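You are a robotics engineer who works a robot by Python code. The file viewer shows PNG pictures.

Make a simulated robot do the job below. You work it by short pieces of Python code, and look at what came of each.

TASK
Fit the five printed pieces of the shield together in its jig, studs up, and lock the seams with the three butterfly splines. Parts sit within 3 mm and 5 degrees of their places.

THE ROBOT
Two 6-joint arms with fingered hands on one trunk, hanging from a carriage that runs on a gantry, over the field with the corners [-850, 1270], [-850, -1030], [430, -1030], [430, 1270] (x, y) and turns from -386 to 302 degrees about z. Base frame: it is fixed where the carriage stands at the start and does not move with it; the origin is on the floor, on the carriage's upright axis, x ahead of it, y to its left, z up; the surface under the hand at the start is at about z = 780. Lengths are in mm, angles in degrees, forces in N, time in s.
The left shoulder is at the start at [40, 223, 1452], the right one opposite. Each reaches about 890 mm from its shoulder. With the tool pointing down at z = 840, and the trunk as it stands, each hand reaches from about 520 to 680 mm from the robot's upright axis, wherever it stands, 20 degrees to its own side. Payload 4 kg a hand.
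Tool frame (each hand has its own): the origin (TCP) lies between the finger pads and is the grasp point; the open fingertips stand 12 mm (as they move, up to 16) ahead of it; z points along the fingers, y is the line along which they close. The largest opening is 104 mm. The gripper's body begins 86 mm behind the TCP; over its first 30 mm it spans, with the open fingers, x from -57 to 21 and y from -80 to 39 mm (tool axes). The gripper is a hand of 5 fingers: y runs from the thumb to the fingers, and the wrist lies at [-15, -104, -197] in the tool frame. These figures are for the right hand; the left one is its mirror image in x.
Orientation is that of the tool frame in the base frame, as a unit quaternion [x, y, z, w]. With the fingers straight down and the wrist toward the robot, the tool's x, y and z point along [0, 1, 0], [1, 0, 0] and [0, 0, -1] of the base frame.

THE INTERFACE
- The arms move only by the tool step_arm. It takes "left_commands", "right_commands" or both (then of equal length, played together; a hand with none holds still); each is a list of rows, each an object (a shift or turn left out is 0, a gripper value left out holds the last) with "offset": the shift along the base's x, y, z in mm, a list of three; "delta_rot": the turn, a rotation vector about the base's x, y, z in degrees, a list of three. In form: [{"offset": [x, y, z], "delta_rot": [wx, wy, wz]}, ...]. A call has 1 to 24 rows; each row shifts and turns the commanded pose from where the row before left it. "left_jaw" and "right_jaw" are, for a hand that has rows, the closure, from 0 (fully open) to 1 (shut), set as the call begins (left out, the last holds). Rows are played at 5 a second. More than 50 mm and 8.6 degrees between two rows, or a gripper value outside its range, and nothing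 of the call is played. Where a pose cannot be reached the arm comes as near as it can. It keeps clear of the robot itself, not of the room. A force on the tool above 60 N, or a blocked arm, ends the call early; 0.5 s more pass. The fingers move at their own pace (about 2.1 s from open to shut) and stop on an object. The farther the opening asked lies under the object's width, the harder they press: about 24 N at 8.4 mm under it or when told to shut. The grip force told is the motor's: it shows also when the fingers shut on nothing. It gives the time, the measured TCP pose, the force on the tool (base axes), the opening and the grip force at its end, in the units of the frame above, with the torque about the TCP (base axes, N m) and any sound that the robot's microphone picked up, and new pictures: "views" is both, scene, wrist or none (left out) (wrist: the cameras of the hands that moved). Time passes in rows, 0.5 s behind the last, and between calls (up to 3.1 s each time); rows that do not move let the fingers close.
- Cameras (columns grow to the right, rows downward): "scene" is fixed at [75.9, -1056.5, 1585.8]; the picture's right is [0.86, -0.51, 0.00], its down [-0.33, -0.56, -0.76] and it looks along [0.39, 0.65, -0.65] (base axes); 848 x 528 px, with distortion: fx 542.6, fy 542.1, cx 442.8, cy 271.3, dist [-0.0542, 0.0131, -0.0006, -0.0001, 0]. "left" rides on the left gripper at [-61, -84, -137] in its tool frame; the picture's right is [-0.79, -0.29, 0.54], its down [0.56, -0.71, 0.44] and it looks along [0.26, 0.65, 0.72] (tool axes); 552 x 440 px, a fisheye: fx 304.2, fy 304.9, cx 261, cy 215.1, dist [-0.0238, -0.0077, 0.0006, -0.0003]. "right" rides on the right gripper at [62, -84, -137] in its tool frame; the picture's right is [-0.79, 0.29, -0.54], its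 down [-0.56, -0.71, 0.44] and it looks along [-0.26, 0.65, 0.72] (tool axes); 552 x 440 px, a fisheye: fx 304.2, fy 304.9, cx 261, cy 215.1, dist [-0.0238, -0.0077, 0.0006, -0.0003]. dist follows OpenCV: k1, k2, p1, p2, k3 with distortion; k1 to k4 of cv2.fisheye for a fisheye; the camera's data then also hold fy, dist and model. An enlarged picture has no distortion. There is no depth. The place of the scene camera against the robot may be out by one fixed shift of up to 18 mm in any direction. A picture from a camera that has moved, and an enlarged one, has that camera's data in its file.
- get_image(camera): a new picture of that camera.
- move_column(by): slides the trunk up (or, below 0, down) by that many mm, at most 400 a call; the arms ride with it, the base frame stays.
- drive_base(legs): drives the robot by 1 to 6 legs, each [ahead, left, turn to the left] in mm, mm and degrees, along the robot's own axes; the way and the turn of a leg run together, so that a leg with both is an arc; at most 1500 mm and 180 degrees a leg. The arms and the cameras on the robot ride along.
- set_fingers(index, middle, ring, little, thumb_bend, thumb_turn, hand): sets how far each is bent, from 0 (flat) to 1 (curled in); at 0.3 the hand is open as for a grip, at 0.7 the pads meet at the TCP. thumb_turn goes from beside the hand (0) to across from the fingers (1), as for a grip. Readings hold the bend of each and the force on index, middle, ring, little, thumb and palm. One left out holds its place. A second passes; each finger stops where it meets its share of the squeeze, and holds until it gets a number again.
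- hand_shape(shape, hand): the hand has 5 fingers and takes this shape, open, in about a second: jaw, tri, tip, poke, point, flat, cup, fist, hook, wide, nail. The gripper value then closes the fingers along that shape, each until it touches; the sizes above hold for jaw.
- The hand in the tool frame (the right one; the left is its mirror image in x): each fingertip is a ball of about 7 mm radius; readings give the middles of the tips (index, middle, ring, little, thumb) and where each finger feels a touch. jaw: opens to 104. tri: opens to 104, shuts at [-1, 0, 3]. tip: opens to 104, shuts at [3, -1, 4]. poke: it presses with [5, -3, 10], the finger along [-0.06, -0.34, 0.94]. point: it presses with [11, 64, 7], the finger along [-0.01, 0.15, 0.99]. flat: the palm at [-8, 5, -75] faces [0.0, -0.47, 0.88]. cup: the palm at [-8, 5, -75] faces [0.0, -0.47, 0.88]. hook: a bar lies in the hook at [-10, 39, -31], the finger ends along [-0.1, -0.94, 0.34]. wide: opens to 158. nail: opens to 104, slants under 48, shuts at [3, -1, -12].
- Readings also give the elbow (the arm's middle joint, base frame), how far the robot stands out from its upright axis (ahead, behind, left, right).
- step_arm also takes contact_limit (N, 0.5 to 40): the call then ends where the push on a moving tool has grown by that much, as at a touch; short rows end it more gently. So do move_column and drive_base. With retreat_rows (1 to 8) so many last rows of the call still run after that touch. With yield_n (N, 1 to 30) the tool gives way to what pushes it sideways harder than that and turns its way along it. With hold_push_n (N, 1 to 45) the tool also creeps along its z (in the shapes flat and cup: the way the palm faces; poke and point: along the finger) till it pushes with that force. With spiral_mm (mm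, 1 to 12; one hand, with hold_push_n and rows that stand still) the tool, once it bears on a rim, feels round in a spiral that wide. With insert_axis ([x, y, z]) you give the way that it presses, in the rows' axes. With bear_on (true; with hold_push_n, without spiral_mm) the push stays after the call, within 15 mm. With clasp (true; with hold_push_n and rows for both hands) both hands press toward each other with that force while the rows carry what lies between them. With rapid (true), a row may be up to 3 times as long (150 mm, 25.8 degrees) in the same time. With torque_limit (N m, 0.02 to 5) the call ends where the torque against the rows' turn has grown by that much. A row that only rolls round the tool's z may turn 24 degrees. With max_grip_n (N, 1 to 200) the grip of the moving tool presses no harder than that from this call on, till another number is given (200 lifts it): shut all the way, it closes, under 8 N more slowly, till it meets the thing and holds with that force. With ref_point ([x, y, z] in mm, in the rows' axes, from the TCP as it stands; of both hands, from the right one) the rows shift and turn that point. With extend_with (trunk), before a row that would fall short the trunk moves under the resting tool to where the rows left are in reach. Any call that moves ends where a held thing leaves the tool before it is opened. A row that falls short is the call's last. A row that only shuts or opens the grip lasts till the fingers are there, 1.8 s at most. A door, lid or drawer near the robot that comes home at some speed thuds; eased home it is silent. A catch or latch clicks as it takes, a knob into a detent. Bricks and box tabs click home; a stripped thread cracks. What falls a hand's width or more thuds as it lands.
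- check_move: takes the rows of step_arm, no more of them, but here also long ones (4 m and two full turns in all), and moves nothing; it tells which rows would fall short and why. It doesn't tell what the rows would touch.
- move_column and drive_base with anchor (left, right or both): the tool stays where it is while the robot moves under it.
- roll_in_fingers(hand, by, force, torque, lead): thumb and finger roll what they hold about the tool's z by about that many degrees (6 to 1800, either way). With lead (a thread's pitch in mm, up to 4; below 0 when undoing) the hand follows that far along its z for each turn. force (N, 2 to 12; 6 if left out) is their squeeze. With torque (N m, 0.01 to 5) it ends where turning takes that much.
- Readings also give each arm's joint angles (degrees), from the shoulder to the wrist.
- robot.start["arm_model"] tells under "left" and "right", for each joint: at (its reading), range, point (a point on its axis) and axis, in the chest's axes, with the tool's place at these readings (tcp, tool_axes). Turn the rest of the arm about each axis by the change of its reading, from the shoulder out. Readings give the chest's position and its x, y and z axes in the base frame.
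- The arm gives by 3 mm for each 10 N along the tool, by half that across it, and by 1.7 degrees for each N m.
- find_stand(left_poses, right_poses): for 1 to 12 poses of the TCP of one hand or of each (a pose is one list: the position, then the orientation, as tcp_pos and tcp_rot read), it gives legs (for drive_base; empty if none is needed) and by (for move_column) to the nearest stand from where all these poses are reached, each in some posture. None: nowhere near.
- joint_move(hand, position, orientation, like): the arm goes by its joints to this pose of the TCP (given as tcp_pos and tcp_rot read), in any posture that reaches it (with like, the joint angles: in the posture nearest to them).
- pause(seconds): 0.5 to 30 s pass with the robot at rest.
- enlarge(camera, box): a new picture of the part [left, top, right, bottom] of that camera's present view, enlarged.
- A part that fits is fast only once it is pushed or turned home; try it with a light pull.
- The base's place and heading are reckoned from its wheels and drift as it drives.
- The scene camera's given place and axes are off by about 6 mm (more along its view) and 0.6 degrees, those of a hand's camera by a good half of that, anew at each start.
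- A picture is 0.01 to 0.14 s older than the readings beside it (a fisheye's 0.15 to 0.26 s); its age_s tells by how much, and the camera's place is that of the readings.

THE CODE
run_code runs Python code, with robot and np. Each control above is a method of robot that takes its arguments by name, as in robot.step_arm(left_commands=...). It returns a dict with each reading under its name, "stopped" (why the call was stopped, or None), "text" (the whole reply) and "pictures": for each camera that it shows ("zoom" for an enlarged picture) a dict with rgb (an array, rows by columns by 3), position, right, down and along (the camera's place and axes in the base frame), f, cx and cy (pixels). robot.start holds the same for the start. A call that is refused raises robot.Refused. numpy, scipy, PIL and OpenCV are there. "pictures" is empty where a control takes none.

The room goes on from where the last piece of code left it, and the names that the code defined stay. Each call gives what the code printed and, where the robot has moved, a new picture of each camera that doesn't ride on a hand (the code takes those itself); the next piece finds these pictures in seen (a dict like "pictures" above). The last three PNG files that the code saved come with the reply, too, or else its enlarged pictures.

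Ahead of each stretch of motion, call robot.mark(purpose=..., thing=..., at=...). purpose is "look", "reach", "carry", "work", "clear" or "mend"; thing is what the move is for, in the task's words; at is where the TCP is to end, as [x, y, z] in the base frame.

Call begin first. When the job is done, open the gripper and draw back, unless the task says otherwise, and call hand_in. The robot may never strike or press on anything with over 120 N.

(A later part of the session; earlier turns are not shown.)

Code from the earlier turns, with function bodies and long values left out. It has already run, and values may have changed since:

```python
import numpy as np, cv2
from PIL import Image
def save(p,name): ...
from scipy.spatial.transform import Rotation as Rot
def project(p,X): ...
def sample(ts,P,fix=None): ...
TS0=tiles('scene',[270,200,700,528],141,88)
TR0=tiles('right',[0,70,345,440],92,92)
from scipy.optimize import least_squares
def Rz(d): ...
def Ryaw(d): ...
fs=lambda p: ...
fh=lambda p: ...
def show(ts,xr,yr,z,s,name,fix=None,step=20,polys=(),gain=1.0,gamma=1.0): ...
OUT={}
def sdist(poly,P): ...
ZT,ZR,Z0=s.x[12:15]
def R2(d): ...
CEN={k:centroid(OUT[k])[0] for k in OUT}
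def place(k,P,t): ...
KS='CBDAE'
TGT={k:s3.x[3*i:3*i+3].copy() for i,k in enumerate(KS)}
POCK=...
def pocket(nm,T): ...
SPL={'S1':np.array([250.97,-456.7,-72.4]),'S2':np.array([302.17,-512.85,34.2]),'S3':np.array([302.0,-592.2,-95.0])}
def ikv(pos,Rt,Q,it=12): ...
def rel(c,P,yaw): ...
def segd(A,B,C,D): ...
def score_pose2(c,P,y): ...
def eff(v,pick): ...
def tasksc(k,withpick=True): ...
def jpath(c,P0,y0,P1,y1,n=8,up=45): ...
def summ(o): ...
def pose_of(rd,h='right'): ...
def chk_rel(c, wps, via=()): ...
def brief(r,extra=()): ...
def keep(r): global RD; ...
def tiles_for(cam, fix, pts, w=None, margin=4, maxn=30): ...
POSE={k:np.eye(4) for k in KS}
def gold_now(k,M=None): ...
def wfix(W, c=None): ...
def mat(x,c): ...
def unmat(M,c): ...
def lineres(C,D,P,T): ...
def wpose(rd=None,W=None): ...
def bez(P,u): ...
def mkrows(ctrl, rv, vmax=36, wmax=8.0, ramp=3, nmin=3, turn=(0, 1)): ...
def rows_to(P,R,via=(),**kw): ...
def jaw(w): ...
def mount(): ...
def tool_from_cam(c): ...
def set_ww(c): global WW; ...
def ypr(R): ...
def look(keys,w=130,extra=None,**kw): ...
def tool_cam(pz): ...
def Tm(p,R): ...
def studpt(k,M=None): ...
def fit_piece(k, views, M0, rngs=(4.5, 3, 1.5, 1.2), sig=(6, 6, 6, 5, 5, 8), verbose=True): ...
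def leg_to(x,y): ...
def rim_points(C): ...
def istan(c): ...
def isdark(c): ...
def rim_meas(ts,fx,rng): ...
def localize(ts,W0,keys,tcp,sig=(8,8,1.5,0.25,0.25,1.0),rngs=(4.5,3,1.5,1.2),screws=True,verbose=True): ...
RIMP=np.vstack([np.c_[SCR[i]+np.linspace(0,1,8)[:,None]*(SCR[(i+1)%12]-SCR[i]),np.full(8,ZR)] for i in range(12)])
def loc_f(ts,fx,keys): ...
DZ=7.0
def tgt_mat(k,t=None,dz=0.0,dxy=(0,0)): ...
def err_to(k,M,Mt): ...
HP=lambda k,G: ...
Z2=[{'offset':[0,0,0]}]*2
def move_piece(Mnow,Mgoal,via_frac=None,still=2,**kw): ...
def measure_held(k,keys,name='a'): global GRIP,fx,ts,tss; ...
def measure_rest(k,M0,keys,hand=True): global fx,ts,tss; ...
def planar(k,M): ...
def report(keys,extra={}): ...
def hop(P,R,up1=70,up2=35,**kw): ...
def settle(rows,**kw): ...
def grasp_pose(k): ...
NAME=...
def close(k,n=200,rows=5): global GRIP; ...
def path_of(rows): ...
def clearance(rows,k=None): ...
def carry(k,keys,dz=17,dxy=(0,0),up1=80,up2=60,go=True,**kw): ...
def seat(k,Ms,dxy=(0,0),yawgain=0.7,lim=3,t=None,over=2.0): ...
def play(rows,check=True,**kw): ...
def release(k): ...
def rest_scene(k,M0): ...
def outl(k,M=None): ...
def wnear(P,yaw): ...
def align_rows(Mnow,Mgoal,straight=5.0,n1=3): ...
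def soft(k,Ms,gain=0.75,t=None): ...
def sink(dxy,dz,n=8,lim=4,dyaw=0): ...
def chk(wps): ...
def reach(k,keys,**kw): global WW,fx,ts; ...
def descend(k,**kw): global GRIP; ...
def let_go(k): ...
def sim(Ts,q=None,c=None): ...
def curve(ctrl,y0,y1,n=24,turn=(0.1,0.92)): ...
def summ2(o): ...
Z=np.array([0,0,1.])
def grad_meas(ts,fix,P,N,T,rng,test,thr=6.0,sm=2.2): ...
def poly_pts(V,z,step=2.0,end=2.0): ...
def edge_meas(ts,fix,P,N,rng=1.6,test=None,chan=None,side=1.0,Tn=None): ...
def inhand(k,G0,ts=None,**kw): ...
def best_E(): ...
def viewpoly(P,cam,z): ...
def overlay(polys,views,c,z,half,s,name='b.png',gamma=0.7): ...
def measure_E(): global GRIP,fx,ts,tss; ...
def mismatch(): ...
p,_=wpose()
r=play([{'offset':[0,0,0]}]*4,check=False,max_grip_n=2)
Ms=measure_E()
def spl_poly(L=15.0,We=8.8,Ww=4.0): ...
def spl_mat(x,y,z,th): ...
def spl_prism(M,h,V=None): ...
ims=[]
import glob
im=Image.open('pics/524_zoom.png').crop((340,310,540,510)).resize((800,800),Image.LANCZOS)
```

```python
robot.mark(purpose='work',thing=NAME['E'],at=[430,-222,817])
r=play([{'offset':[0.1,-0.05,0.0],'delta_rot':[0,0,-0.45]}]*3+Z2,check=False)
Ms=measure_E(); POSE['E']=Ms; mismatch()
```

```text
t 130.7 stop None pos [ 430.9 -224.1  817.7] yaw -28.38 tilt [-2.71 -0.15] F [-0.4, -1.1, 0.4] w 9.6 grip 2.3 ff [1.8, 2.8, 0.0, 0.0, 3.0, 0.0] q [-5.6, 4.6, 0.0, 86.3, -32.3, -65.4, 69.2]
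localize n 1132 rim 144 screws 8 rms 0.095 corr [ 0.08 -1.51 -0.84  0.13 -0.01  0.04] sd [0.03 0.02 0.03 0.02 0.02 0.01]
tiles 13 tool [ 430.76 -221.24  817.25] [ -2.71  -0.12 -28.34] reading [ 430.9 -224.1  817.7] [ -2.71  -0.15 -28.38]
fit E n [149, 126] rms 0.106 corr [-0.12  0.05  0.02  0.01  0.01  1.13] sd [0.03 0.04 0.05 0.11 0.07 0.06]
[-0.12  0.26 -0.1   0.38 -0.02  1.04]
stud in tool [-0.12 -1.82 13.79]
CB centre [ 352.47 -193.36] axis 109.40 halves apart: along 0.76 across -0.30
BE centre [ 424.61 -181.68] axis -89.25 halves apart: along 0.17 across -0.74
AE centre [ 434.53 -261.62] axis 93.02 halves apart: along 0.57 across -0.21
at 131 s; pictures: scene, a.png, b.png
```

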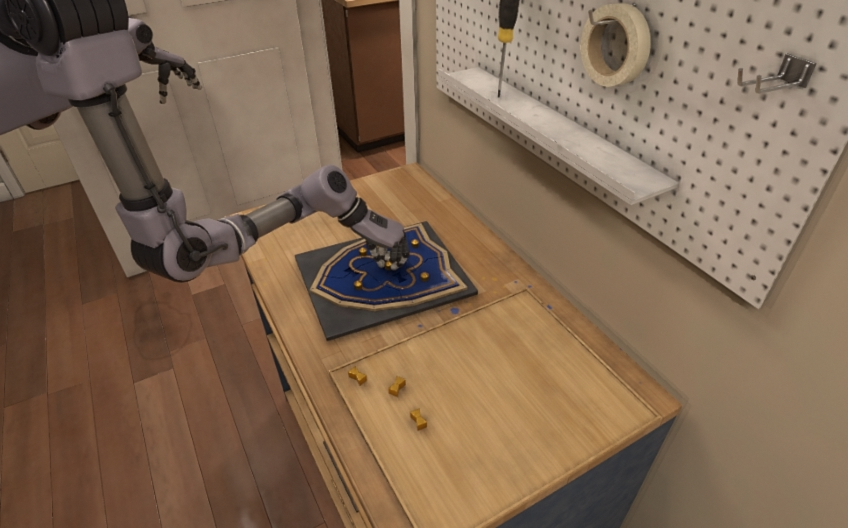

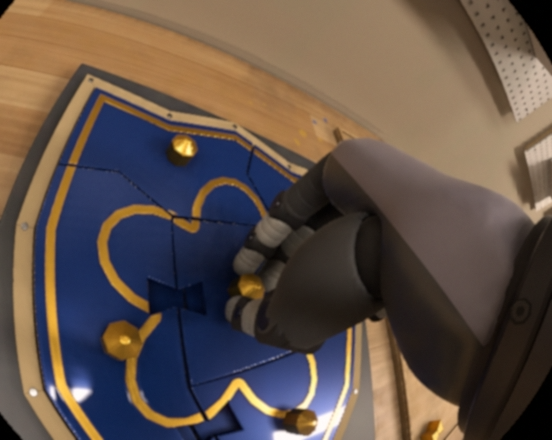

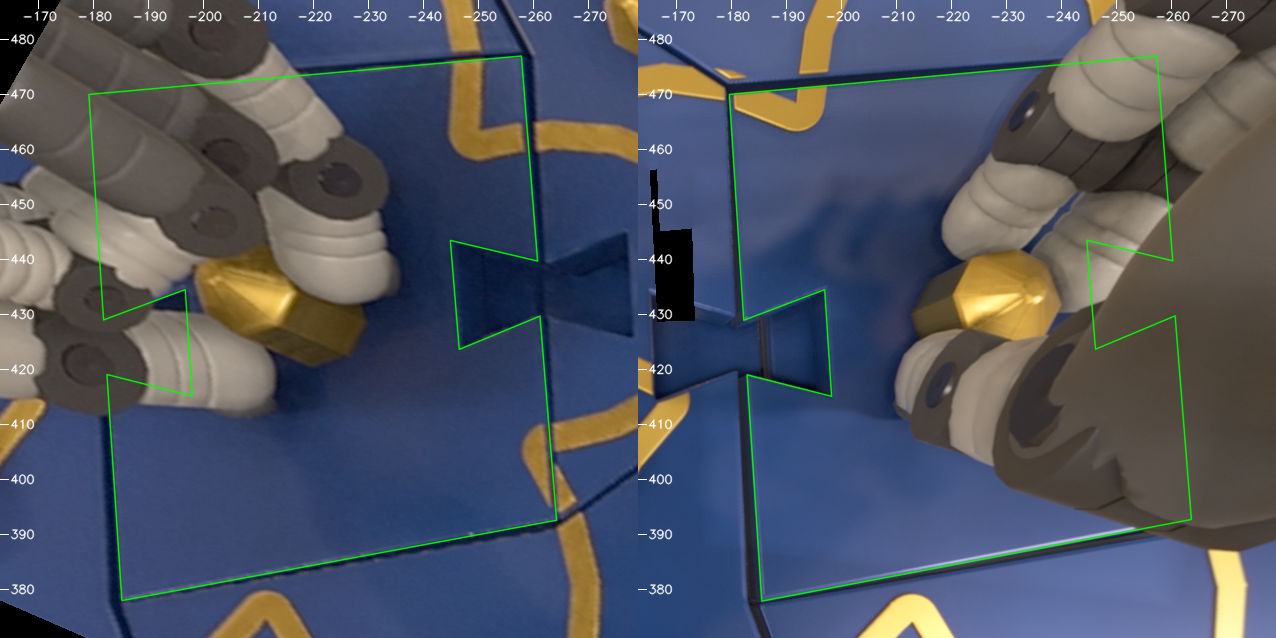

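```python
p,_=wpose(); robot.mark(purpose='clear',thing=NAME['E'],at=(p+[0,0,25]).round(0).tolist())
r=play([{'offset':[0,0,0]}]*2+[{'offset':[0,0,0.3]}]*2,check=False,right_jaw=jaw(36)); print(r['right_fingertips'])
Ms=measure_E(); POSE['E']=Ms; mismatch()
```

```text
t 133.0 stop None pos [ 431.1 -224.1  817.9] yaw -28.38 tilt [-2.67  0.01] F [0.0, 0.0, -0.2] w 36.0 grip 0.1 ff [0.0, 0.0, 0.0, 0.0, 0.0, 0.0] q [-5.6, 4.7, 0.0, 86.4, -32.3, -65.4, 69.1]
[[7.8, 26.0, 4.3], [-9.7, 25.1, 4.1], [-25.8, -6.7, -55.4], [-41.9, -8.9, -61.8], [0.7, -26.1, 3.2]]
localize n 1096 rim 141 screws 8 rms 0.097 corr [ 0.26 -1.4  -0.68  0.   -0.01 -0.  ] sd [0.03 0.02 0.03 0.02 0.02 0.01]
tiles 15 tool [ 431.1  -221.14  817.58] [ -2.68  -0.13 -28.34] reading [ 431.1 -224.1  817.9] [ -2.67   0.01 -28.38]
fit E n [137, 133] rms 0.122 corr [-0.51  0.08 -0.27 -0.22  0.05 -0.02] sd [0.03 0.05 0.05 0.12 0.07 0.06]
[-0.29  0.45 -0.05  0.19  0.02  1.02]
stud in tool [-0.28 -2.31 14.06]
CB centre [ 352.47 -193.36] axis 109.40 halves apart: along 0.76 across -0.30
BE centre [ 424.53 -181.59] axis -89.54 halves apart: along -0.03 across -0.90
AE centre [ 434.44 -261.53] axis 93.32 halves apart: along 0.77 across -0.04
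at 133 s; pictures: scene, a.png, b.png
```

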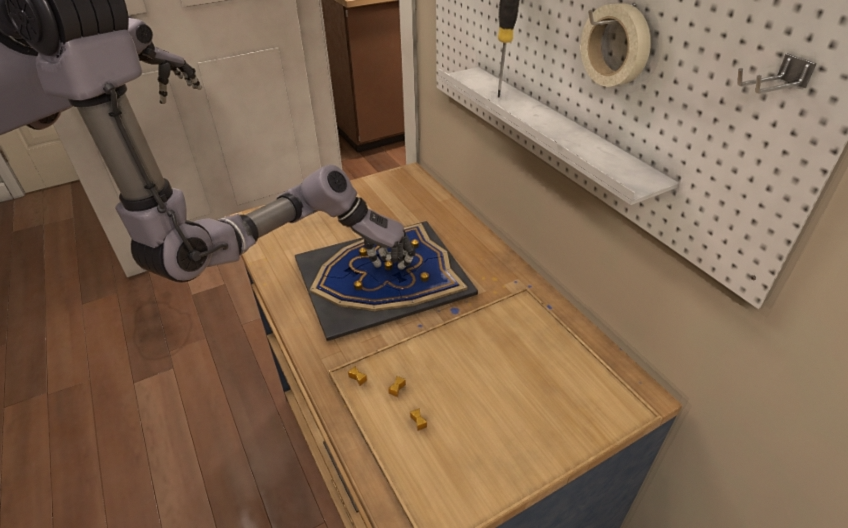

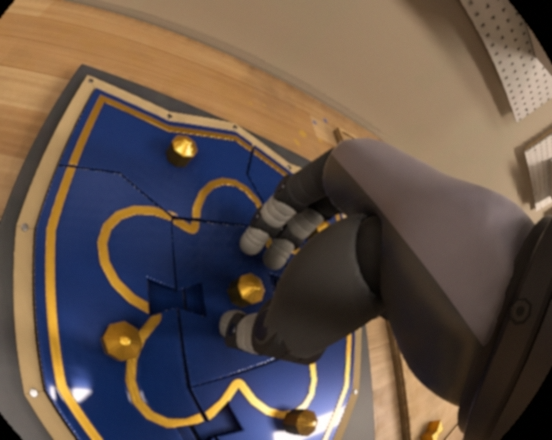

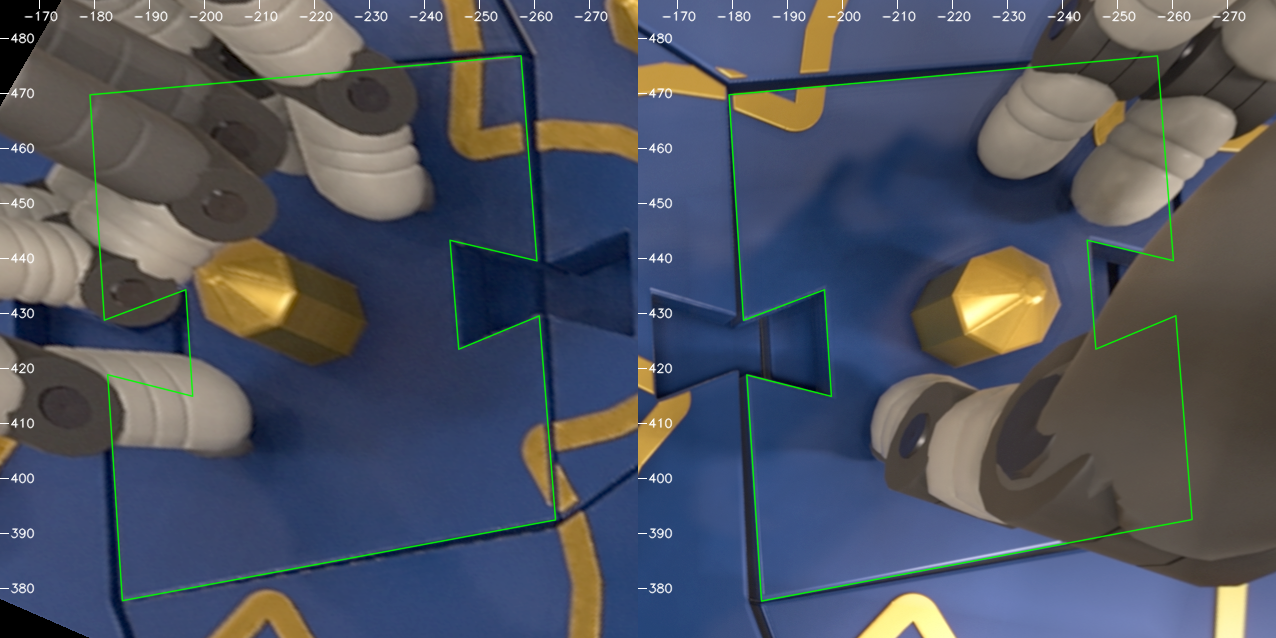

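```python
PK={nm:pocket(nm,{k:planar(k,POSE[k]) for k in KS}) for nm in POCK}
JOBS=[('S2','AE',-55.8,3.3),('S1','CB',17.6,19.4),('S3','BE',-5,0.5)]
def stand_score(c,verbose=False):
    res=[]
    for sn,nm,a,b_ in JOBS:
        P0=np.r_[SPL[sn][:2],803.]; P1=np.r_[PK[nm][0],817.]
        cc=np.array([c],float); Q=np.array([[-5.6,4.6,86,-32,-65,69]]); Q=ikv(*rel(cc,P1,b_),Q,20)[0]
        o=sim(curve([P1,P1+40*Z,P1+60*Z,P0+70*Z,P0+40*Z,P0],b_,a,n=10),Q[0],c)
        res.append(-1 if o[:,6].max()>1 else min(o[:,7].min()*4,o[:,8].min()*1.3,o[0,8]))
        if verbose: print('  ',sn,nm,'place',o[0,:6].round(0),'sv %.0f'%o[0,8],summ2(o))
    return res
for c in [(-119,-90,30.5,z) for z in (1400,1350,1300,1250)]+[(-180,-210,30.5,1400),(-210,-240,30.5,1400),(-240,-240,30.5,1400),(-220,-200,30.5,1400),(-240,-200,30.5,1400),(-250,-150,30.5,1400),(-260,-250,30.5,1400)]:
    print(c,np.round(stand_score(c)))
stand_score((-220,-230,30.5,1400),True)
```

```text
(-119, -90, 30.5, 1400) [63. -1. -1.]
(-119, -90, 30.5, 1350) [-1 -1 -1]
(-119, -90, 30.5, 1300) [-1 -1 -1]
(-119, -90, 30.5, 1250) [-1 -1 -1]
(-180, -210, 30.5, 1400) [82. 71. 47.]
(-210, -240, 30.5, 1400) [79. 67. 66.]
(-240, -240, 30.5, 1400) [76. 77. 67.]
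(-220, -200, 30.5, 1400) [81. 77. 52.]
(-240, -200, 30.5, 1400) [79. 79. 56.]
(-250, -150, 30.5, 1400) [79. 60. 41.]
(-260, -250, 30.5, 1400) [71. 77. 59.]
   S2 AE place [ 13.   5.  67. -15. -48.  34.] sv 79 end [-15.  20.  88. -18. -74.  97.] err 0 margin 28 sv min 79 end 101 q1 min -17 q5 -76..-48 maxstep 9
   S1 CB place [  5.  -4.  80. -14. -49.  16.] sv 81 end [-33.  27. 101.   4. -33.  32.] err 0 margin 19 sv min 68 end 68 q1 min -35 q5 -59..-33 maxstep 8
   S3 BE place [ 19.  -4.  59. -29. -48.  44.] sv 72 end [-35.  41.  86.  -2. -27.  68.] err 0 margin 19 sv min 49 end 49 q1 min -38 q5 -61..-27 maxstep 12
at 133 s; pictures: none, as the robot has not moved
```

```python
SD=np.array([15.0,8.8,4.0,15.3])
def spl_edges(M,C,sd=None):
    # samples (local): edge index, fraction; gives points, tangents, outward normals across the view, weights
    sd=SD if sd is None else sd; V=spl_poly(*sd[:3]); h=sd[3]; Cl=np.linalg.inv(M)@np.r_[C,1]; Cl=Cl[:3]
    nrm=[]; vis=[]
    for i in range(6):
        t=V[(i+1)%6]-V[i]; t/=np.linalg.norm(t); n=np.array([-t[1],t[0],0]); nrm.append(n); d=Cl-np.r_[(V[i]+V[(i+1)%6])/2,-h/2]; vis.append(n@d/np.linalg.norm(d))
    E=[]
    for i in range(6):
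        j=(i+1)%6
        if vis[i]<-0.02: E+=[((i,0),(j,0),f,nrm[i]+[0,0,1],1.0) for f in np.linspace(.12,.88,9)]
        elif vis[i]>0.12:
            E+=[((i,0),(j,0),f,nrm[i]-[0,0,1],0.35) for f in np.linspace(.12,.88,9)]
            E+=[((i,1),(j,1),f,nrm[i]-[0,0,1],0.45) for f in np.linspace(.15,.85,7)]
        if j not in (2,5) and vis[i]*vis[j]<0 and max(vis[i],vis[j])>0.12: E+=[((j,0),(j,1),f,nrm[i]+nrm[j],1.0) for f in np.linspace(.15,.85,7)]
    return E
def spl_geom(E,M,sd=None):
    sd=SD if sd is None else sd; V=spl_poly(*sd[:3]); pt=lambda a: np.r_[V[a[0]],-sd[3]*a[1]]
    A=np.array([pt(e[0]) for e in E]); B=np.array([pt(e[1]) for e in E]); f=np.array([e[2] for e in E])[:,None]
    T=(B-A)/np.linalg.norm(B-A,axis=1,keepdims=True); return (A+(B-A)*f)@M[:3,:3].T+M[:3,3],T@M[:3,:3].T
def isspl(c): return (c[0]>2.25*c[2])&(c[0]>45)|((c[0]>225)&(c[1]>170)&(c[0]-c[2]>70))
def spl_obs(ts_,fx_,M,rng):
    C=fx_(ts_[0])['position']; E=spl_edges(M,C); P,T=spl_geom(E,M); D=P-C; N=np.cross(T,D); N/=np.linalg.norm(N,axis=1,keepdims=True)
    O=np.array([e[3] for e in E],float)@M[:3,:3].T; N*=np.sign((N*O).sum(1))[:,None]; w=np.array([e[4] for e in E]); o=np.full(len(E),np.nan)
    sil=w!=0.35
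    if sil.any(): o[sil]=grad_meas(ts_,fx_,P[sil],N[sil],T[sil],rng,lambda a,b: isspl(a) and not isspl(b),thr=12,sm=1.8)
    if (~sil).any(): o[~sil]=grad_meas(ts_,fx_,P[~sil],N[~sil],T[~sil],rng,lambda a,b: isspl(a) and isspl(b),thr=12,sm=3)
    ok=~np.isnan(o); D=(P+np.nan_to_num(o)[:,None]*N-C)[ok]
    return C,D/np.linalg.norm(D,axis=1,keepdims=True),[e for e,k_ in zip(E,ok) if k_],w[ok]
def fit_spl(views,M0,rngs=(2.5,1.5,1.0,0.7),sig=(3,3,3,4,4,8),verbose=True):
    x=np.zeros(6); c=M0[:3,3].copy()
    for rng in rngs:
        obs=[o for o in (spl_obs(t_,f_,mat(x,c)@M0,rng) for t_,f_ in views) if len(o[2])]
        def rs(x): return np.concatenate([w*lineres(C,D,*spl_geom(E,mat(x,c)@M0))/0.2 for C,D,E,w in obs]+[x/np.array(sig)])
        s=least_squares(rs,x,loss='cauchy' if rng<2 else 'soft_l1'); x=s.x
    if verbose: print('spline n',[len(o[2]) for o in obs],'rms %.3f'%(0.2*1.48*np.median(np.abs(s.fun[:-6]))),'corr',x,'sd',np.sqrt(np.diag(np.linalg.inv(s.jac.T@s.jac))))
    return mat(x,c)@M0
SM={n_:spl_mat(x,y,803,th) for n_,(x,y,th) in SPL.items()}
VW=[(TS0,fs),(TR0,fh)]
for it in range(2):
    obs={n_:[spl_obs(t_,f_,SM[n_],0.9) for t_,f_ in VW] for n_ in SM}
    def rs(x):
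        return np.concatenate([w*lineres(C,D,*spl_geom(E,mat(np.r_[x[5+3*i:7+3*i],x[4],0,0,x[7+3*i]],SM[n_][:3,3])@SM[n_],x[:4]))/0.2 for i,n_ in enumerate(SM) for C,D,E,w in obs[n_]])
    s=least_squares(rs,np.r_[SD,np.zeros(10)],loss='cauchy'); print(s.x,len(s.fun),0.3*np.median(abs(s.fun))); SD=s.x[:4].copy()
    for i,n_ in enumerate(SM): SM[n_]=mat(np.r_[s.x[5+3*i:7+3*i],s.x[4],0,0,s.x[7+3*i]],SM[n_][:3,3])@SM[n_]
for n_ in SM: fit_spl(VW,SM[n_]); print(SM[n_][:3,3])
```

```text
[14.96  8.84  3.64 15.57 -0.25 -0.03  0.32 -0.16 -0.06  0.28 -0.14 -0.01  0.26  0.23] 419 0.1335682926295429
[14.95  8.86  3.57 15.58 -0.01 -0.01 -0.01  0.03 -0.01 -0.02  0.08  0.01 -0.01  0.08] 437 0.13150552773886615
spline n [88, 73] rms 0.111 corr [ 0.02 -0.05  0.01  0.71  0.01 -0.12] sd [0.06 0.06 0.1  0.48 0.45 0.24]
[ 250.93 -456.39  802.75]
spline n [83, 73] rms 0.158 corr [-0.09 -0.01  0.12  0.24 -0.67 -0.06] sd [0.06 0.07 0.12 0.59 0.45 0.29]
[ 302.1  -512.6   802.75]
spline n [61, 62] rms 0.095 corr [ 0.09 -0.12  0.01  1.43  0.76 -0.  ] sd [0.06 0.08 0.13 0.54 0.46 0.17]
[ 302.   -591.95  802.75]
at 133 s; pictures: none, as the robot has not moved
```

```python
SGC=np.array([-0.3,-1.7,0.4])   # the spline's top centre in the tool frame
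def syaw(M,near):
    a=np.degrees(np.arctan2(M[1,0],M[0,0]))+90; return a+180*np.round((near-a)/180)
def sgrasp(sn,near):
    R=Ryaw(syaw(SM[sn],near)); return SM[sn][:3,3]-R@SGC,R
P,R=sgrasp('S1',17); print(P,ypr(R))
robot.mark(purpose='reach',thing='first butterfly spline',at=P.round(0).tolist())
DRV=np.array([-106.,-145,0])
rows=hop(P+[0,0,35]-DRV,R,up1=50,up2=20,vmax=22); c=clearance(rows); print(len(rows),c); assert c[0]>4
r=play(rows,right_jaw=jaw(32),max_grip_n=10)
v=R2(-RD['robot x, y, heading'][2])@DRV[:2]
r=keep(robot.drive_base(legs=[[float(v[0]),float(v[1]),0]])); brief(r,['robot x, y, heading','chest position'])
r=keep(robot.pause(seconds=0.5))
ts,fx,b=look('CA',extra=np.vstack([RIMP]+[SM[n_][None,:3,3]+[[20,20,0],[-20,-20,-17],[20,-20,0],[-20,20,-17]] for n_ in ('S1',)]),sig=(6,6,2,0.25,0.25,0.8),rngs=(6,4,3,1.5,1.2)); save(b,'a.png')
print('to go',P-wpose()[0],ypr(R)-ypr(wpose()[1]))
```

```text
[ 252.46 -455.59  803.15] [ 0.    0.   17.48]
11 (np.float64(7.0), 'E', 1.0)
t 135.7 stop None pos [ 357.3 -312.6  839.6] yaw 17.15 tilt [-0.09  0.07] F [0.0, 0.3, 0.4] w 33.5 grip 0.1 ff [0.0, 0.1, 0.1, 0.0, 0.0, 0.0] q [-35.6, 31.7, 0.0, 107.9, 3.9, -37.8, 37.6]
t 137.5 stop None pos [ 253.  -457.5  840.3] yaw 17.09 tilt [-0.16 -0.02] F [-0.3, -0.7, -0.9] w 33.5 grip 0.1 ff [0.0, 0.1, 0.0, 0.1, 0.0, 0.1] q [-35.4, 31.6, 0.0, 107.8, 4.0, -38.0, 37.5] ('robot x, y, heading', [-221.8, -233.9, 30.5]) ('chest position', [-223.6, -233.8, 1399.6])
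localize n 860 rim 140 screws 7 rms 0.082 corr [-0.37 -2.35 -0.24  0.05  0.15 -0.1 ] sd [0.1  0.1  0.12 0.02 0.02 0.03]
tiles 4 tool [ 252.61 -456.44  838.19] [-0.21  0.02 17.01] reading [ 252.9 -457.6  840.3] [-0.16 -0.02 17.09]
to go [ -0.15   0.85 -35.05] [ 0.21 -0.02  0.47]
at 138 s; pictures: scene, a.png
```

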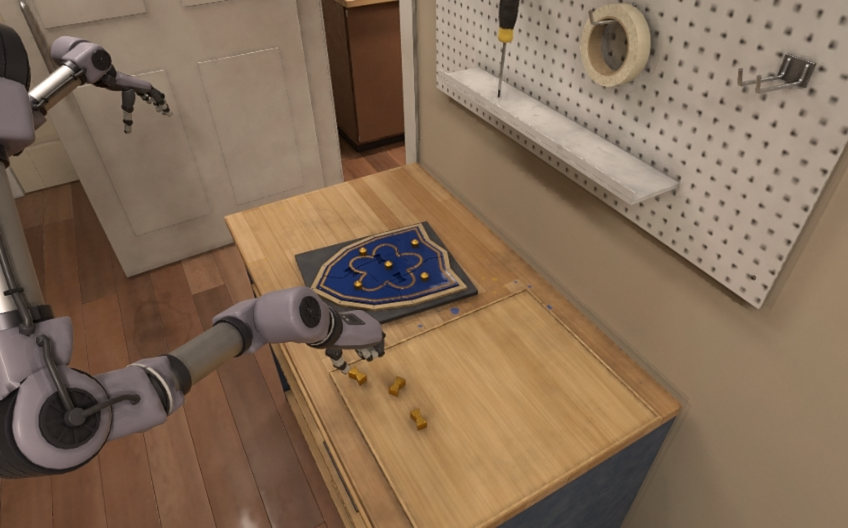

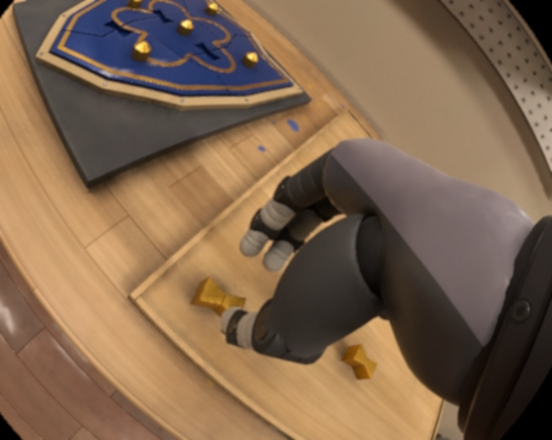

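```python
def flat(k,M):
    return tgt_mat(k,planar(k,M))
def survey(name='a.png'):
    global TJ
    TJ,_=tiles_for('scene',fs,np.vstack([gold_now(k)[0] for k in KS]),margin=6)
    for k in KS:
        POSE[k]=flat(k,fit_piece(k,[(TJ,fs)],flat(k,POSE[k]),rngs=(2,1.2,0.9),sig=(4,4,0.02,0.02,0.02,4),verbose=False)); print(k,err_to(k,POSE[k],tgt_mat(k))[[0,1,5]])
    mismatch()
survey()
PK={nm:pocket(nm,{k:planar(k,POSE[k]) for k in KS}) for nm in POCK}
zt=ZT+DZ-0.55
Image.fromarray(np.hstack([show(TJ,(PK[nm][0][0]-20,PK[nm][0][0]+20),(PK[nm][0][1]-22,PK[nm][0][1]+22),zt,10,None,fs,step=5,gamma=0.55,polys=[(PK[nm][2],(0,255,0))])[:398] for nm in POCK])).save('a.png')
def spl_pts(M): return np.vstack(spl_prism(M,17))
tsp,_=tiles_for('scene',fs,np.vstack([spl_pts(M) for M in SM.values()]))
for n_ in SM: fit_spl([(tsp,fs)],SM[n_],sig=(3,3,0.02,0.05,0.05,8))
th_,_=tiles_for('right',fx,spl_pts(SM['S1']),w=92,margin=10); fit_spl([(th_,fx)],SM['S1'],sig=(3,3,0.02,0.05,0.05,8)); fit_spl([(tsp,fs),(th_,fx)],SM['S1'])
save(th_[0],'b.png')
```

```text
C [-0.02 -0.37  0.06]
B [ 0.12  0.49 -0.12]
D [0.16 0.41 0.08]
A [ 0.25 -0.22  0.06]
E [-0.3   0.21  0.99]
CB centre [ 352.45 -193.33] axis 109.17 halves apart: along 0.87 across -0.43
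BE centre [ 424.55 -181.67] axis -89.58 halves apart: along 0.27 across -0.92
AE centre [ 434.4  -261.67] axis 93.28 halves apart: along 0.56 across -0.06
spline n [89] rms 0.076 corr [ 0.   -0.22 -0.   -0.    0.   -0.03] sd [0.05 0.1  0.02 0.05 0.05 0.31]
spline n [82] rms 0.095 corr [ 0.2   0.1   0.    0.   -0.    0.45] sd [0.06 0.08 0.02 0.05 0.05 0.34]
spline n [72] rms 0.098 corr [ 0.05 -0.22 -0.   -0.    0.    0.  ] sd [0.06 0.08 0.02 0.05 0.05 0.27]
spline n [67] rms 0.103 corr [ 0.09 -0.19  0.   -0.   -0.    1.31] sd [0.08 0.07 0.02 0.05 0.05 0.4 ]
spline n [88, 67] rms 0.055 corr [-0.02 -0.2   0.14  0.16  0.12  0.12] sd [0.07 0.07 0.13 0.47 0.47 0.3 ]
at 138 s; pictures: a.png, b.png
```

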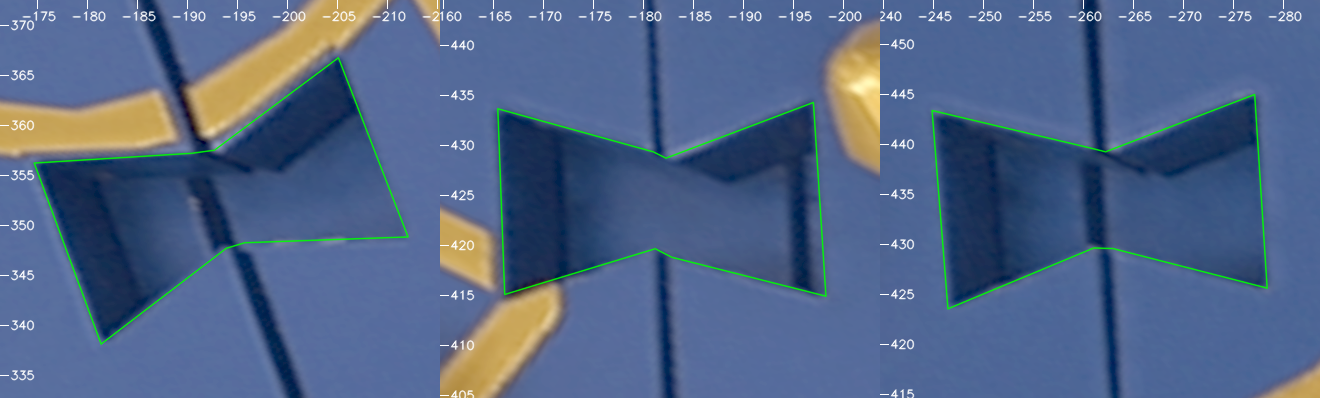

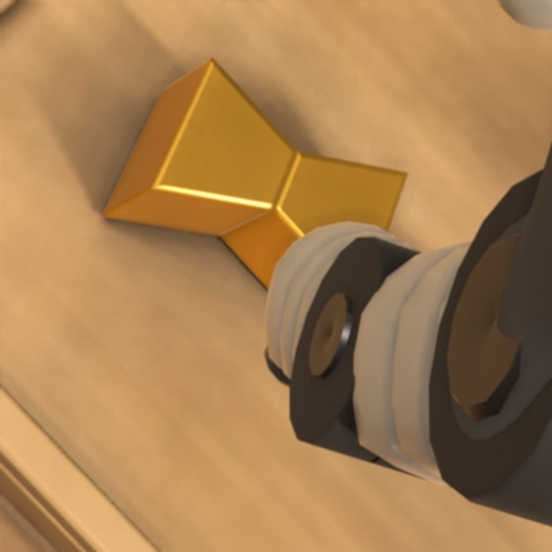

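```python
def sdescend(sn,near,**kw):
    global SG
    P,R=sgrasp(sn,near); p,_=wpose()
    r=play(rows_to(P,R,via=[np.r_[P[:2],p[2]-10]],vmax=7,ramp=2)+Z2,**kw)
    SG=np.linalg.inv(Tm(*wpose()))@SM[sn]; SG=sinhand(SG,sig=(2,2,1.5,0.3,0.3,1))
def sinhand(G0,name='b.png',**kw):
    t_,_=tiles_for('right',tool_cam,spl_pts(G0),w=92,margin=12); G=fit_spl([(t_,tool_cam)],G0,**kw); print(' spline top in tool',G[:3,3],'axes x',G[:3,0],'z',G[:3,2])
    im=t_[0]['rgb'].copy(); drawspl(im,tool_cam(t_[0]),G); Image.fromarray(im).save(name); return G
def drawspl(im,cam,M,sc=1):
    top,bot=spl_prism(M,SD[3],spl_poly(*SD[:3])); a=(project(cam,top)+0.5)*sc-0.5; b=(project(cam,bot)+0.5)*sc-0.5
    cv2.polylines(im,[(a*16).astype(np.int32)],True,(0,255,0),1,cv2.LINE_AA,4)
    for v in b: cv2.circle(im,tuple((v*16).astype(int)),32,(255,0,0),-1,cv2.LINE_AA,4)
sdescend('S1',17)
```

```text
t 140.0 stop None pos [ 253.1 -456.7  803.5] yaw 17.57 tilt [-0.34  0.11] F [-0.6, 0.0, -1.4] w 33.5 grip 0.0 ff [0.0, 0.1, 0.1, 0.0, 0.1, 0.0] q [-31.9, 27.1, 0.0, 100.7, 4.7, -34.0, 31.5]
spline n [66] rms 0.028 corr [ 0.21  0.21  0.6   2.88 -0.04 -0.16] sd [0.35 0.56 0.96 0.84 0.28 0.35]
 spline top in tool [-0.01 -1.81 -0.74] axes x [-1.    0.    0.01] z [-0.01  0.05 -1.  ]
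at 140 s; pictures: scene, b.png
```

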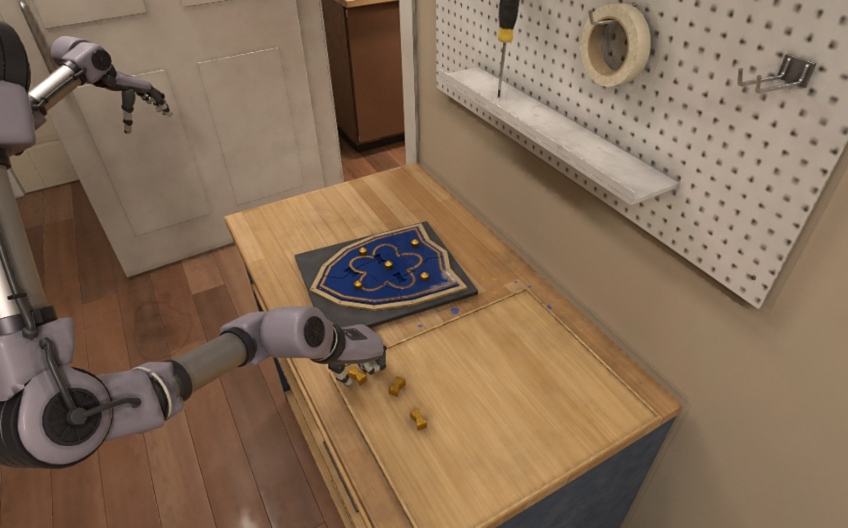

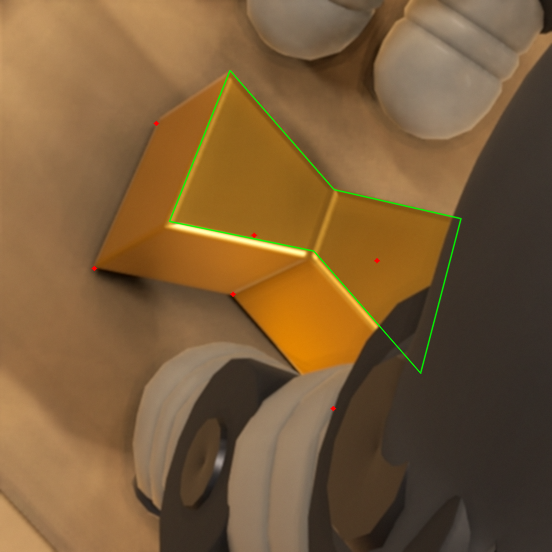

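```python
def fit_spl(views,M0,rngs=(2.5,1.5,1.0,0.7),sig=(3,3,3,4,4,8),verbose=True):
    x=np.zeros(6); c=M0[:3,3].copy()
    for rng in rngs:
        obs=[o for o in (spl_obs(t_,f_,mat(x,c)@M0,rng) for t_,f_ in views) if len(o[2])]
        def rs(x):
            e=np.concatenate([w*lineres(C,D,*spl_geom(E,mat(x,c)@M0))/0.2 for C,D,E,w in obs])
            e=np.sign(e)*(np.sqrt(np.log1p(e*e)) if rng<2 else np.sqrt(2*(np.sqrt(1+e*e)-1)))
            return np.r_[e,x/np.array(sig)]
        s=least_squares(rs,x); x=s.x
    if verbose: print('spline n',[len(o[2]) for o in obs],'rms %.3f'%(0.2*1.48*np.median(np.abs(s.fun[:-6]))),'corr',x,'sd',np.sqrt(np.diag(np.linalg.inv(s.jac.T@s.jac))))
    return mat(x,c)@M0
def sboth(keys,M0=None,name='b.png',**kw):
    global SG,ts,fx,vs
    ts,fx,b=look(keys,extra=RIMP,sig=(3,3,1.5,0.25,0.25,0.6),rngs=(4,2.5,1.5,1.2)); save(b,'a.png')
    M=Tm(*wpose())@SG if M0 is None else M0
    t1,_=tiles_for('right',fx,spl_pts(M),w=92,margin=12); t2,_=tiles_for('scene',fs,spl_pts(M),margin=25); vs=[(t2,fs),(t1,fx)]
    M=fit_spl(vs,M,**kw); SG=np.linalg.inv(Tm(*wpose()))@M; print(' spline top',M[:3,3],'axis %.2f'%np.degrees(np.arctan2(M[1,0],M[0,0])),'lean',np.degrees(M[:2,2]),'in tool',SG[:3,3])
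    sview(M,name); return M
def sview(M,name='b.png',extra=()):
    ims=[]
    for t_,f_ in vs:
        c=f_(t_[0]); ctr=M[:3,3]-[0,0,9]; d=ctr-c['position']; L=np.linalg.norm(d); d/=L; rt=np.cross(d,[0,0,1]); rt/=np.linalg.norm(rt); dn=np.cross(d,rt); s_=11
        u=(np.arange(600)-299.5)/s_; Q=ctr+u[None,:,None]*rt+u[:,None,None]*dn; im=(255*(sample(t_,Q,f_)/255.)**0.75).astype(np.uint8)
        cam={'position':c['position'],'right':rt,'down':dn,'along':d,'f':L*s_,'cx':299.5,'cy':299.5}; drawspl(im,cam,M)
        for P in extra: cv2.polylines(im,[(project(cam,P)*16).astype(np.int32)],True,(0,255,255),1,cv2.LINE_AA,4)
        ims.append(im)
    Image.fromarray(np.hstack(ims)).save(name)
r=play([{'offset':[0,0,0]}]*4,check=False,right_jaw=1.0,max_grip_n=10); print(r['right_fingertips'],r.get('right_touch'))
Ms=sboth('CA',SM['S1'])
```

```text
t 142.3 stop None pos [ 253.  -456.7  803.6] yaw 17.57 tilt [-0.34  0.11] F [0.2, -0.8, 0.4] w 5.8 grip 10.0 ff [5.8, 4.6, 0.0, 0.0, 10.3, 0.0] q [-31.9, 27.1, 0.0, 100.8, 4.7, -34.1, 31.5]
[[6.2, 9.1, 4.0], [-10.4, 8.5, 3.5], [-25.6, -6.5, -63.0], [-41.3, -8.5, -67.6], [0.2, -13.2, 3.0]] [[7.5, 4.1, 4.1], [-11.1, 3.3, 3.9], None, None, [-0.3, -8.6, 2.0]]
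localize n 745 rim 96 screws 5 rms 0.093 corr [-0.4   0.5   1.54  0.06 -0.07  0.15] sd [0.11 0.13 0.2  0.04 0.03 0.03]
tiles 3 tool [ 252.78 -455.97  802.89] [-0.17  0.06 17.54] reading [ 253.  -456.7  803.6] [-0.34  0.11 17.57]
spline n [56, 41] rms 0.073 corr [-0.76 -0.78  0.85  0.2   2.97 -2.55] sd [0.08 0.08 0.11 0.43 0.79 0.38]
 spline top [ 250.17 -457.17  803.59] axis -75.10 lean [ 2.96 -0.27] in tool [-0.35 -2.85 -0.7 ]
at 142 s; pictures: scene, a.png, b.png
```

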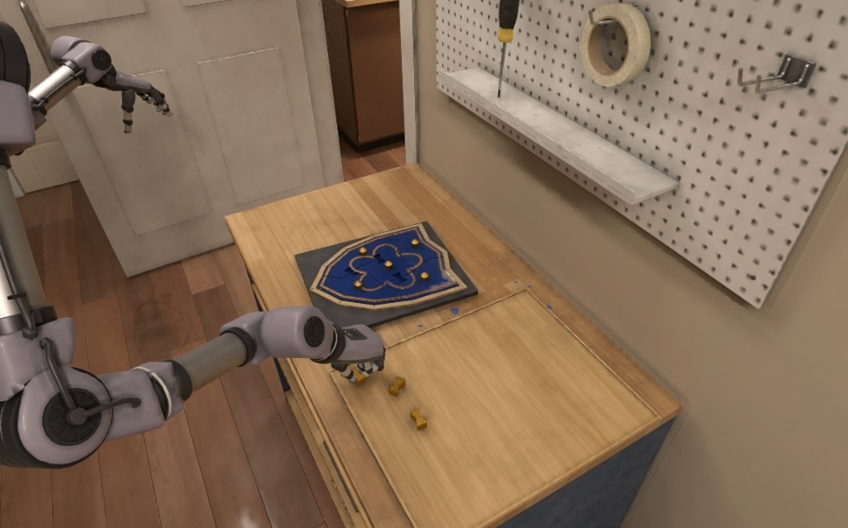

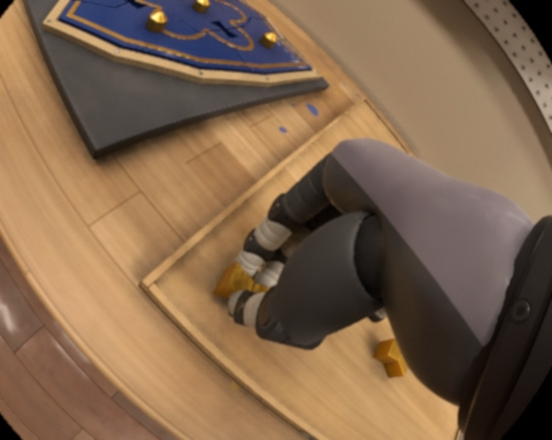

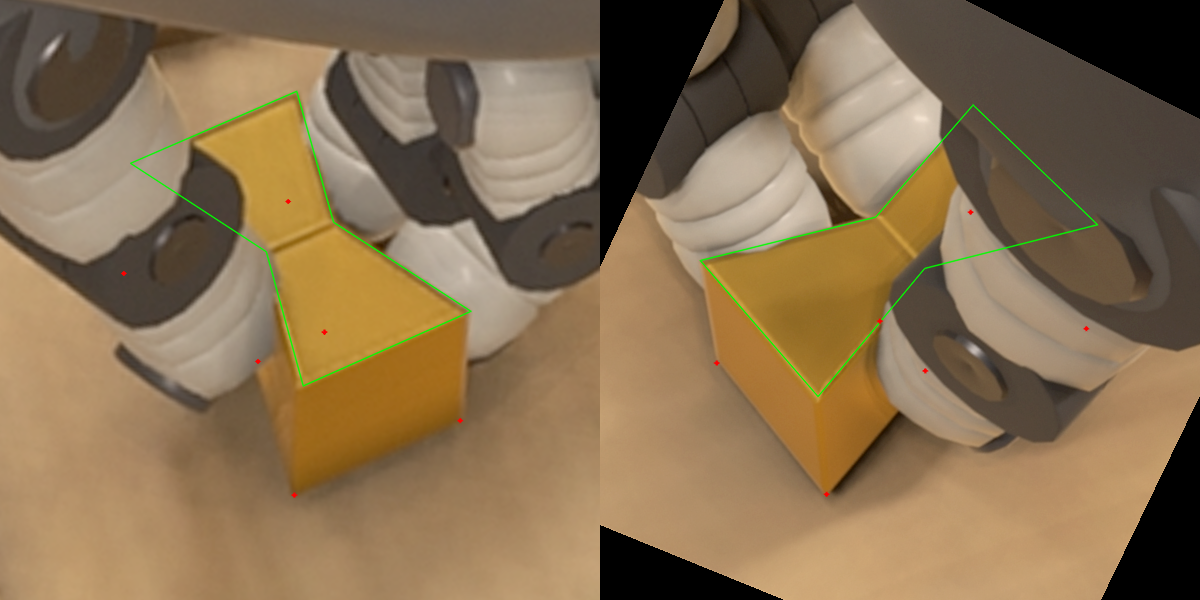

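```python
from scipy.optimize import minimize
ZS=814.75
def spl_clear(nm,x):
    P=PK[nm][2]; V=spl_poly(15,8.85,3.9); pts=np.vstack([V[i]+np.linspace(0,1,12)[:,None]*(V[(i+1)%6]-V[i]) for i in range(6)])@R2(x[2]).T+x[:2]
    return sdist((P-P.mean(0)),pts-P.mean(0))
def best_in(nm):
    x0=np.r_[PK[nm][0],PK[nm][1]]; f=lambda d: np.log(np.exp(-spl_clear(nm,x0+d)/0.12).sum())
    d=minimize(f,np.zeros(3),method='Nelder-Mead',options={'initial_simplex':np.r_[np.zeros((1,3)),np.diag([.3,.3,1.])],'xatol':0.01,'fatol':1e-4}).x; return x0+d
for nm in POCK: x=best_in(nm); print(nm,x,spl_clear(nm,x).min())
def sgoal(nm,M,dz=0.0):
    x=best_in(nm); a=np.degrees(np.arctan2(M[1,0],M[0,0])); return x,spl_mat(x[0],x[1],ZS+dz,x[2])
def starget(nm,yaw,dz):
    x=best_in(nm); best=None
    for a in (x[2],x[2]+180):
        T=spl_mat(x[0],x[1],ZS+dz,a)@np.linalg.inv(SG); e=abs((ypr(T[:3,:3])[2]-yaw+180)%360-180)
        if best is None or e<best[0]: best=(e,T,spl_mat(x[0],x[1],ZS,a))
    return best[1:]
def serr(M,G): return np.r_[M[:3,3]-G[:3,3],Rot.from_matrix(M[:3,:3]@G[:3,:3].T).as_rotvec(degrees=True)]
def sclear(rows):
    best=1e9
    for T in path_of(rows):
        M=T@SG
        for m in KS:
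            X=studpt(m)+[0,0,17.2]; best=min(best,max(np.linalg.norm(M[:2,3]-X[:2])-26-4,M[2,3]-17.5-X[2]))
        for n_,S in SM.items():
            if n_!=HELD: best=min(best,max(np.linalg.norm(M[:2,3]-S[:2,3])-42,M[2,3]-17.5-S[2,3]))
    return best
def scarry(sn,nm,yaw,thing,dz=12,up1=65,up2=50):
    global HELD,GOAL
    HELD=sn; T,GOAL=starget(nm,yaw,dz); P=T[:3,3]; p,_=wpose(); print(P,ypr(T[:3,:3]))
    robot.mark(purpose='carry',thing=thing,at=(P-[0,0,dz]).round(0).tolist())
    rows=rows_to(P,T[:3,:3],via=[p+0.6*up1*Z,p+up1*Z,P+up2*Z,P+0.5*up2*Z],turn=(0.15,0.8),vmax=34,ramp=3.5); c=sclear(rows); print(len(rows),'clear',c); assert c>6
    settle(rows); M=sboth('CBDA'); print('off',serr(M,GOAL)); return M
Ms=scarry('S1','CB',19,'first butterfly spline')
```

```text
CB [ 352.55 -193.38  109.29] 0.343305849271534
BE [ 424.43 -181.45  -89.66] 0.1917922429687148
AE [ 434.47 -261.86   93.16] 0.47554219580118834
[ 355.09 -191.99  826.18] [-0.21 -2.93 21.92]
13 clear 10.563880763509019
t 145.5 stop None pos [ 355.8 -191.1  826. ] yaw 21.88 tilt [ 0.01 -3.05] F [0.0, -0.3, -0.6] w 6.7 grip 9.8 ff [5.7, 4.4, 0.1, 0.0, 10.2, 0.1] q [4.8, -4.5, 0.0, 80.9, -14.1, -46.9, 13.1]
localize n 1161 rim 123 screws 7 rms 0.069 corr [-0.61  0.9  -1.49 -0.17  0.09  0.07] sd [0.02 0.02 0.04 0.02 0.02 0.01]
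tiles 12 tool [ 355.81 -189.75  825.03] [-0.06 -3.   21.9 ] reading [ 355.8 -191.1  826. ] [ 0.01 -3.05 21.88]
spline n [46, 30] rms 0.111 corr [ 0.03  0.03 -0.54 -0.17 -0.05 -0.82] sd [0.1  0.09 0.1  0.41 0.88 0.48]
 spline top [ 353.29 -191.11  825.06] axis -71.56 lean [-0.13  0.01] in tool [-0.32 -2.84 -0.16]
off [ 0.74  2.27 10.31 -0.01 -0.13 -0.84]
at 146 s; pictures: scene, a.png, b.png
```

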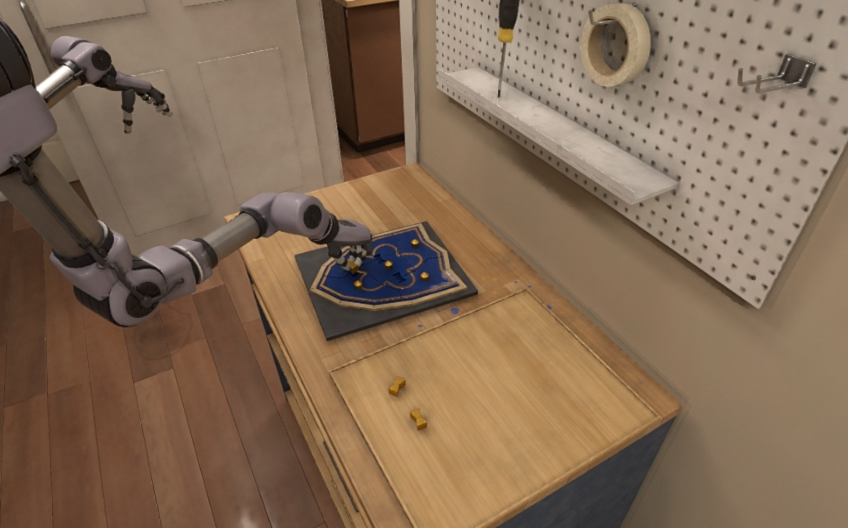

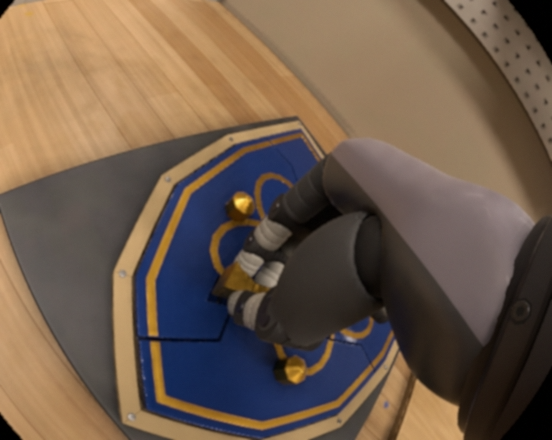

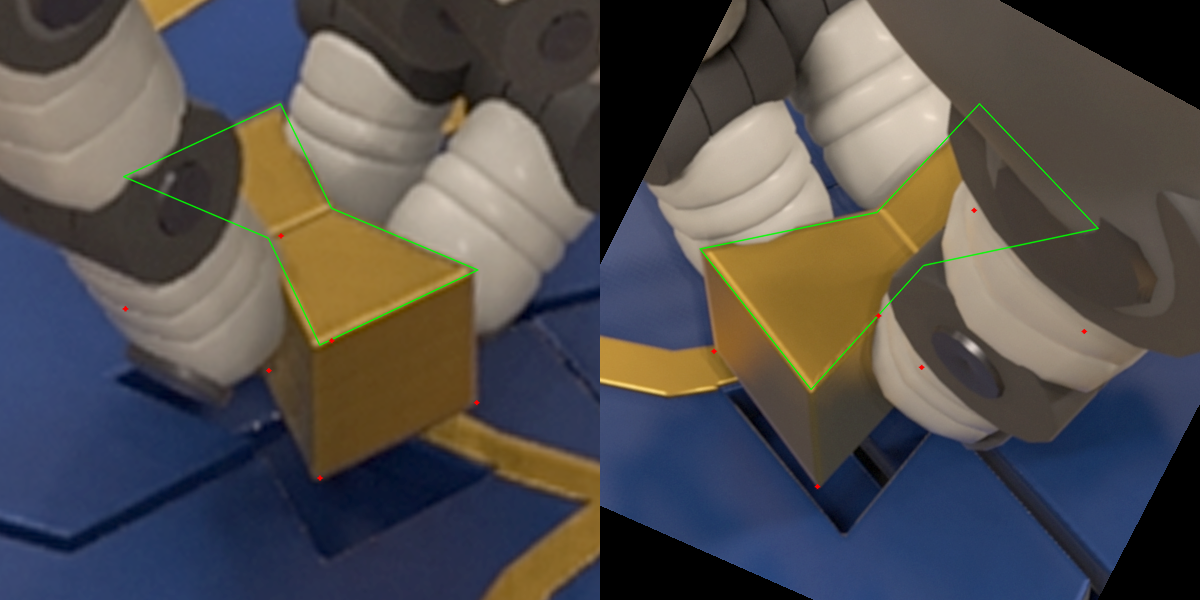

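```python
HALF=np.array([[-0.55,4.9],[-15.8,9.62],[-15.8,-9.62],[-0.55,-4.9]]); IDEAL={}
for nm in POCK:
    (k,a),(m,b_)=POCK[nm]; c,th,P=pocket(nm,TGT); A_=place(k,OUT[k],TGT[k]); B_=place(m,OUT[m],TGT[m])
    d=(A_[(a[-1]+1)%len(A_)]-A_[a[0]-1])-(B_[(b_[-1]+1)%len(B_)]-B_[b_[0]-1]); th2=np.degrees(np.arctan2(d[1],d[0]))+90; th2+=180*np.round((th-th2)/180); c2=P.mean(0); print(nm,th,th2,c2-c)
    th2=0.7*th2+0.3*th
    IDEAL[nm]=[(kk,((H@R2(th2).T+c2)-TGT[kk][:2])@R2(TGT[kk][2])+CEN[kk]) for kk,H in ((k,HALF),(m,-HALF))]
def upd_pockets():
    for nm in POCK:
        P=np.vstack([place(kk,V,planar(kk,POSE[kk])) for kk,V in IDEAL[nm]]); d=P[4:].mean(0)-P[:4].mean(0); PK[nm]=(P.mean(0),np.degrees(np.arctan2(d[1],d[0])),P)
        x=best_in(nm); print(nm,x,spl_clear(nm,x).min())
upd_pockets()
def lift(G,dz): H=G.copy(); H[2,3]+=dz; return H
_,GOAL=starget('CB',19,0)
r=play(align_rows(Ms,lift(GOAL,6.3),straight=2.8)+Z2,contact_limit=3)
Ms=sboth('CBDA',sig=(1,1,1,0.7,0.7,1.0)); print('off',serr(Ms,GOAL))
```

```text
CB 109.942235643936 110.31435803978675 [0.1  0.06]
BE -88.13306149396405 -87.3938399799502 [-0.1  -0.05]
AE 93.14023357125177 93.3257446991335 [ 0.01 -0.  ]
CB [ 352.55 -193.28  109.37] 0.3347063255560901
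BE [ 424.4  -181.77  -89.21] 0.2600198432870798
AE [ 434.42 -261.65   93.38] 0.3765564218963128
t 147.3 stop None pos [ 355.  -193.9  823.5] yaw 22.86 tilt [ 0.04 -2.64] F [-0.2, 0.5, 0.0] w 5.7 grip 10.0 ff [5.6, 4.5, 0.1, 0.0, 10.1, 0.0] q [4.5, -3.9, 0.0, 81.0, -12.4, -46.6, 11.8]
localize n 1148 rim 118 screws 7 rms 0.068 corr [ 0.98  0.25  1.55  0.05 -0.06 -0.14] sd [0.02 0.02 0.04 0.02 0.02 0.01]
tiles 12 tool [ 354.88 -193.07  821.64] [ 0.1  -2.8  22.75] reading [ 355.  -193.9  823.5] [ 0.04 -2.64 22.86]
spline n [44, 25] rms 0.086 corr [-0.71  0.28 -0.06 -0.14  0.25 -1.55] sd [0.09 0.09 0.11 0.37 0.6  0.4 ]
 spline top [ 351.67 -194.19  821.63] axis -72.24 lean [0.32 0.04] in tool [ 0.21 -3.39 -0.14]
off [-0.89 -0.91  6.88 -0.04  0.32 -1.61]
at 147 s; pictures: scene, a.png, b.png
```

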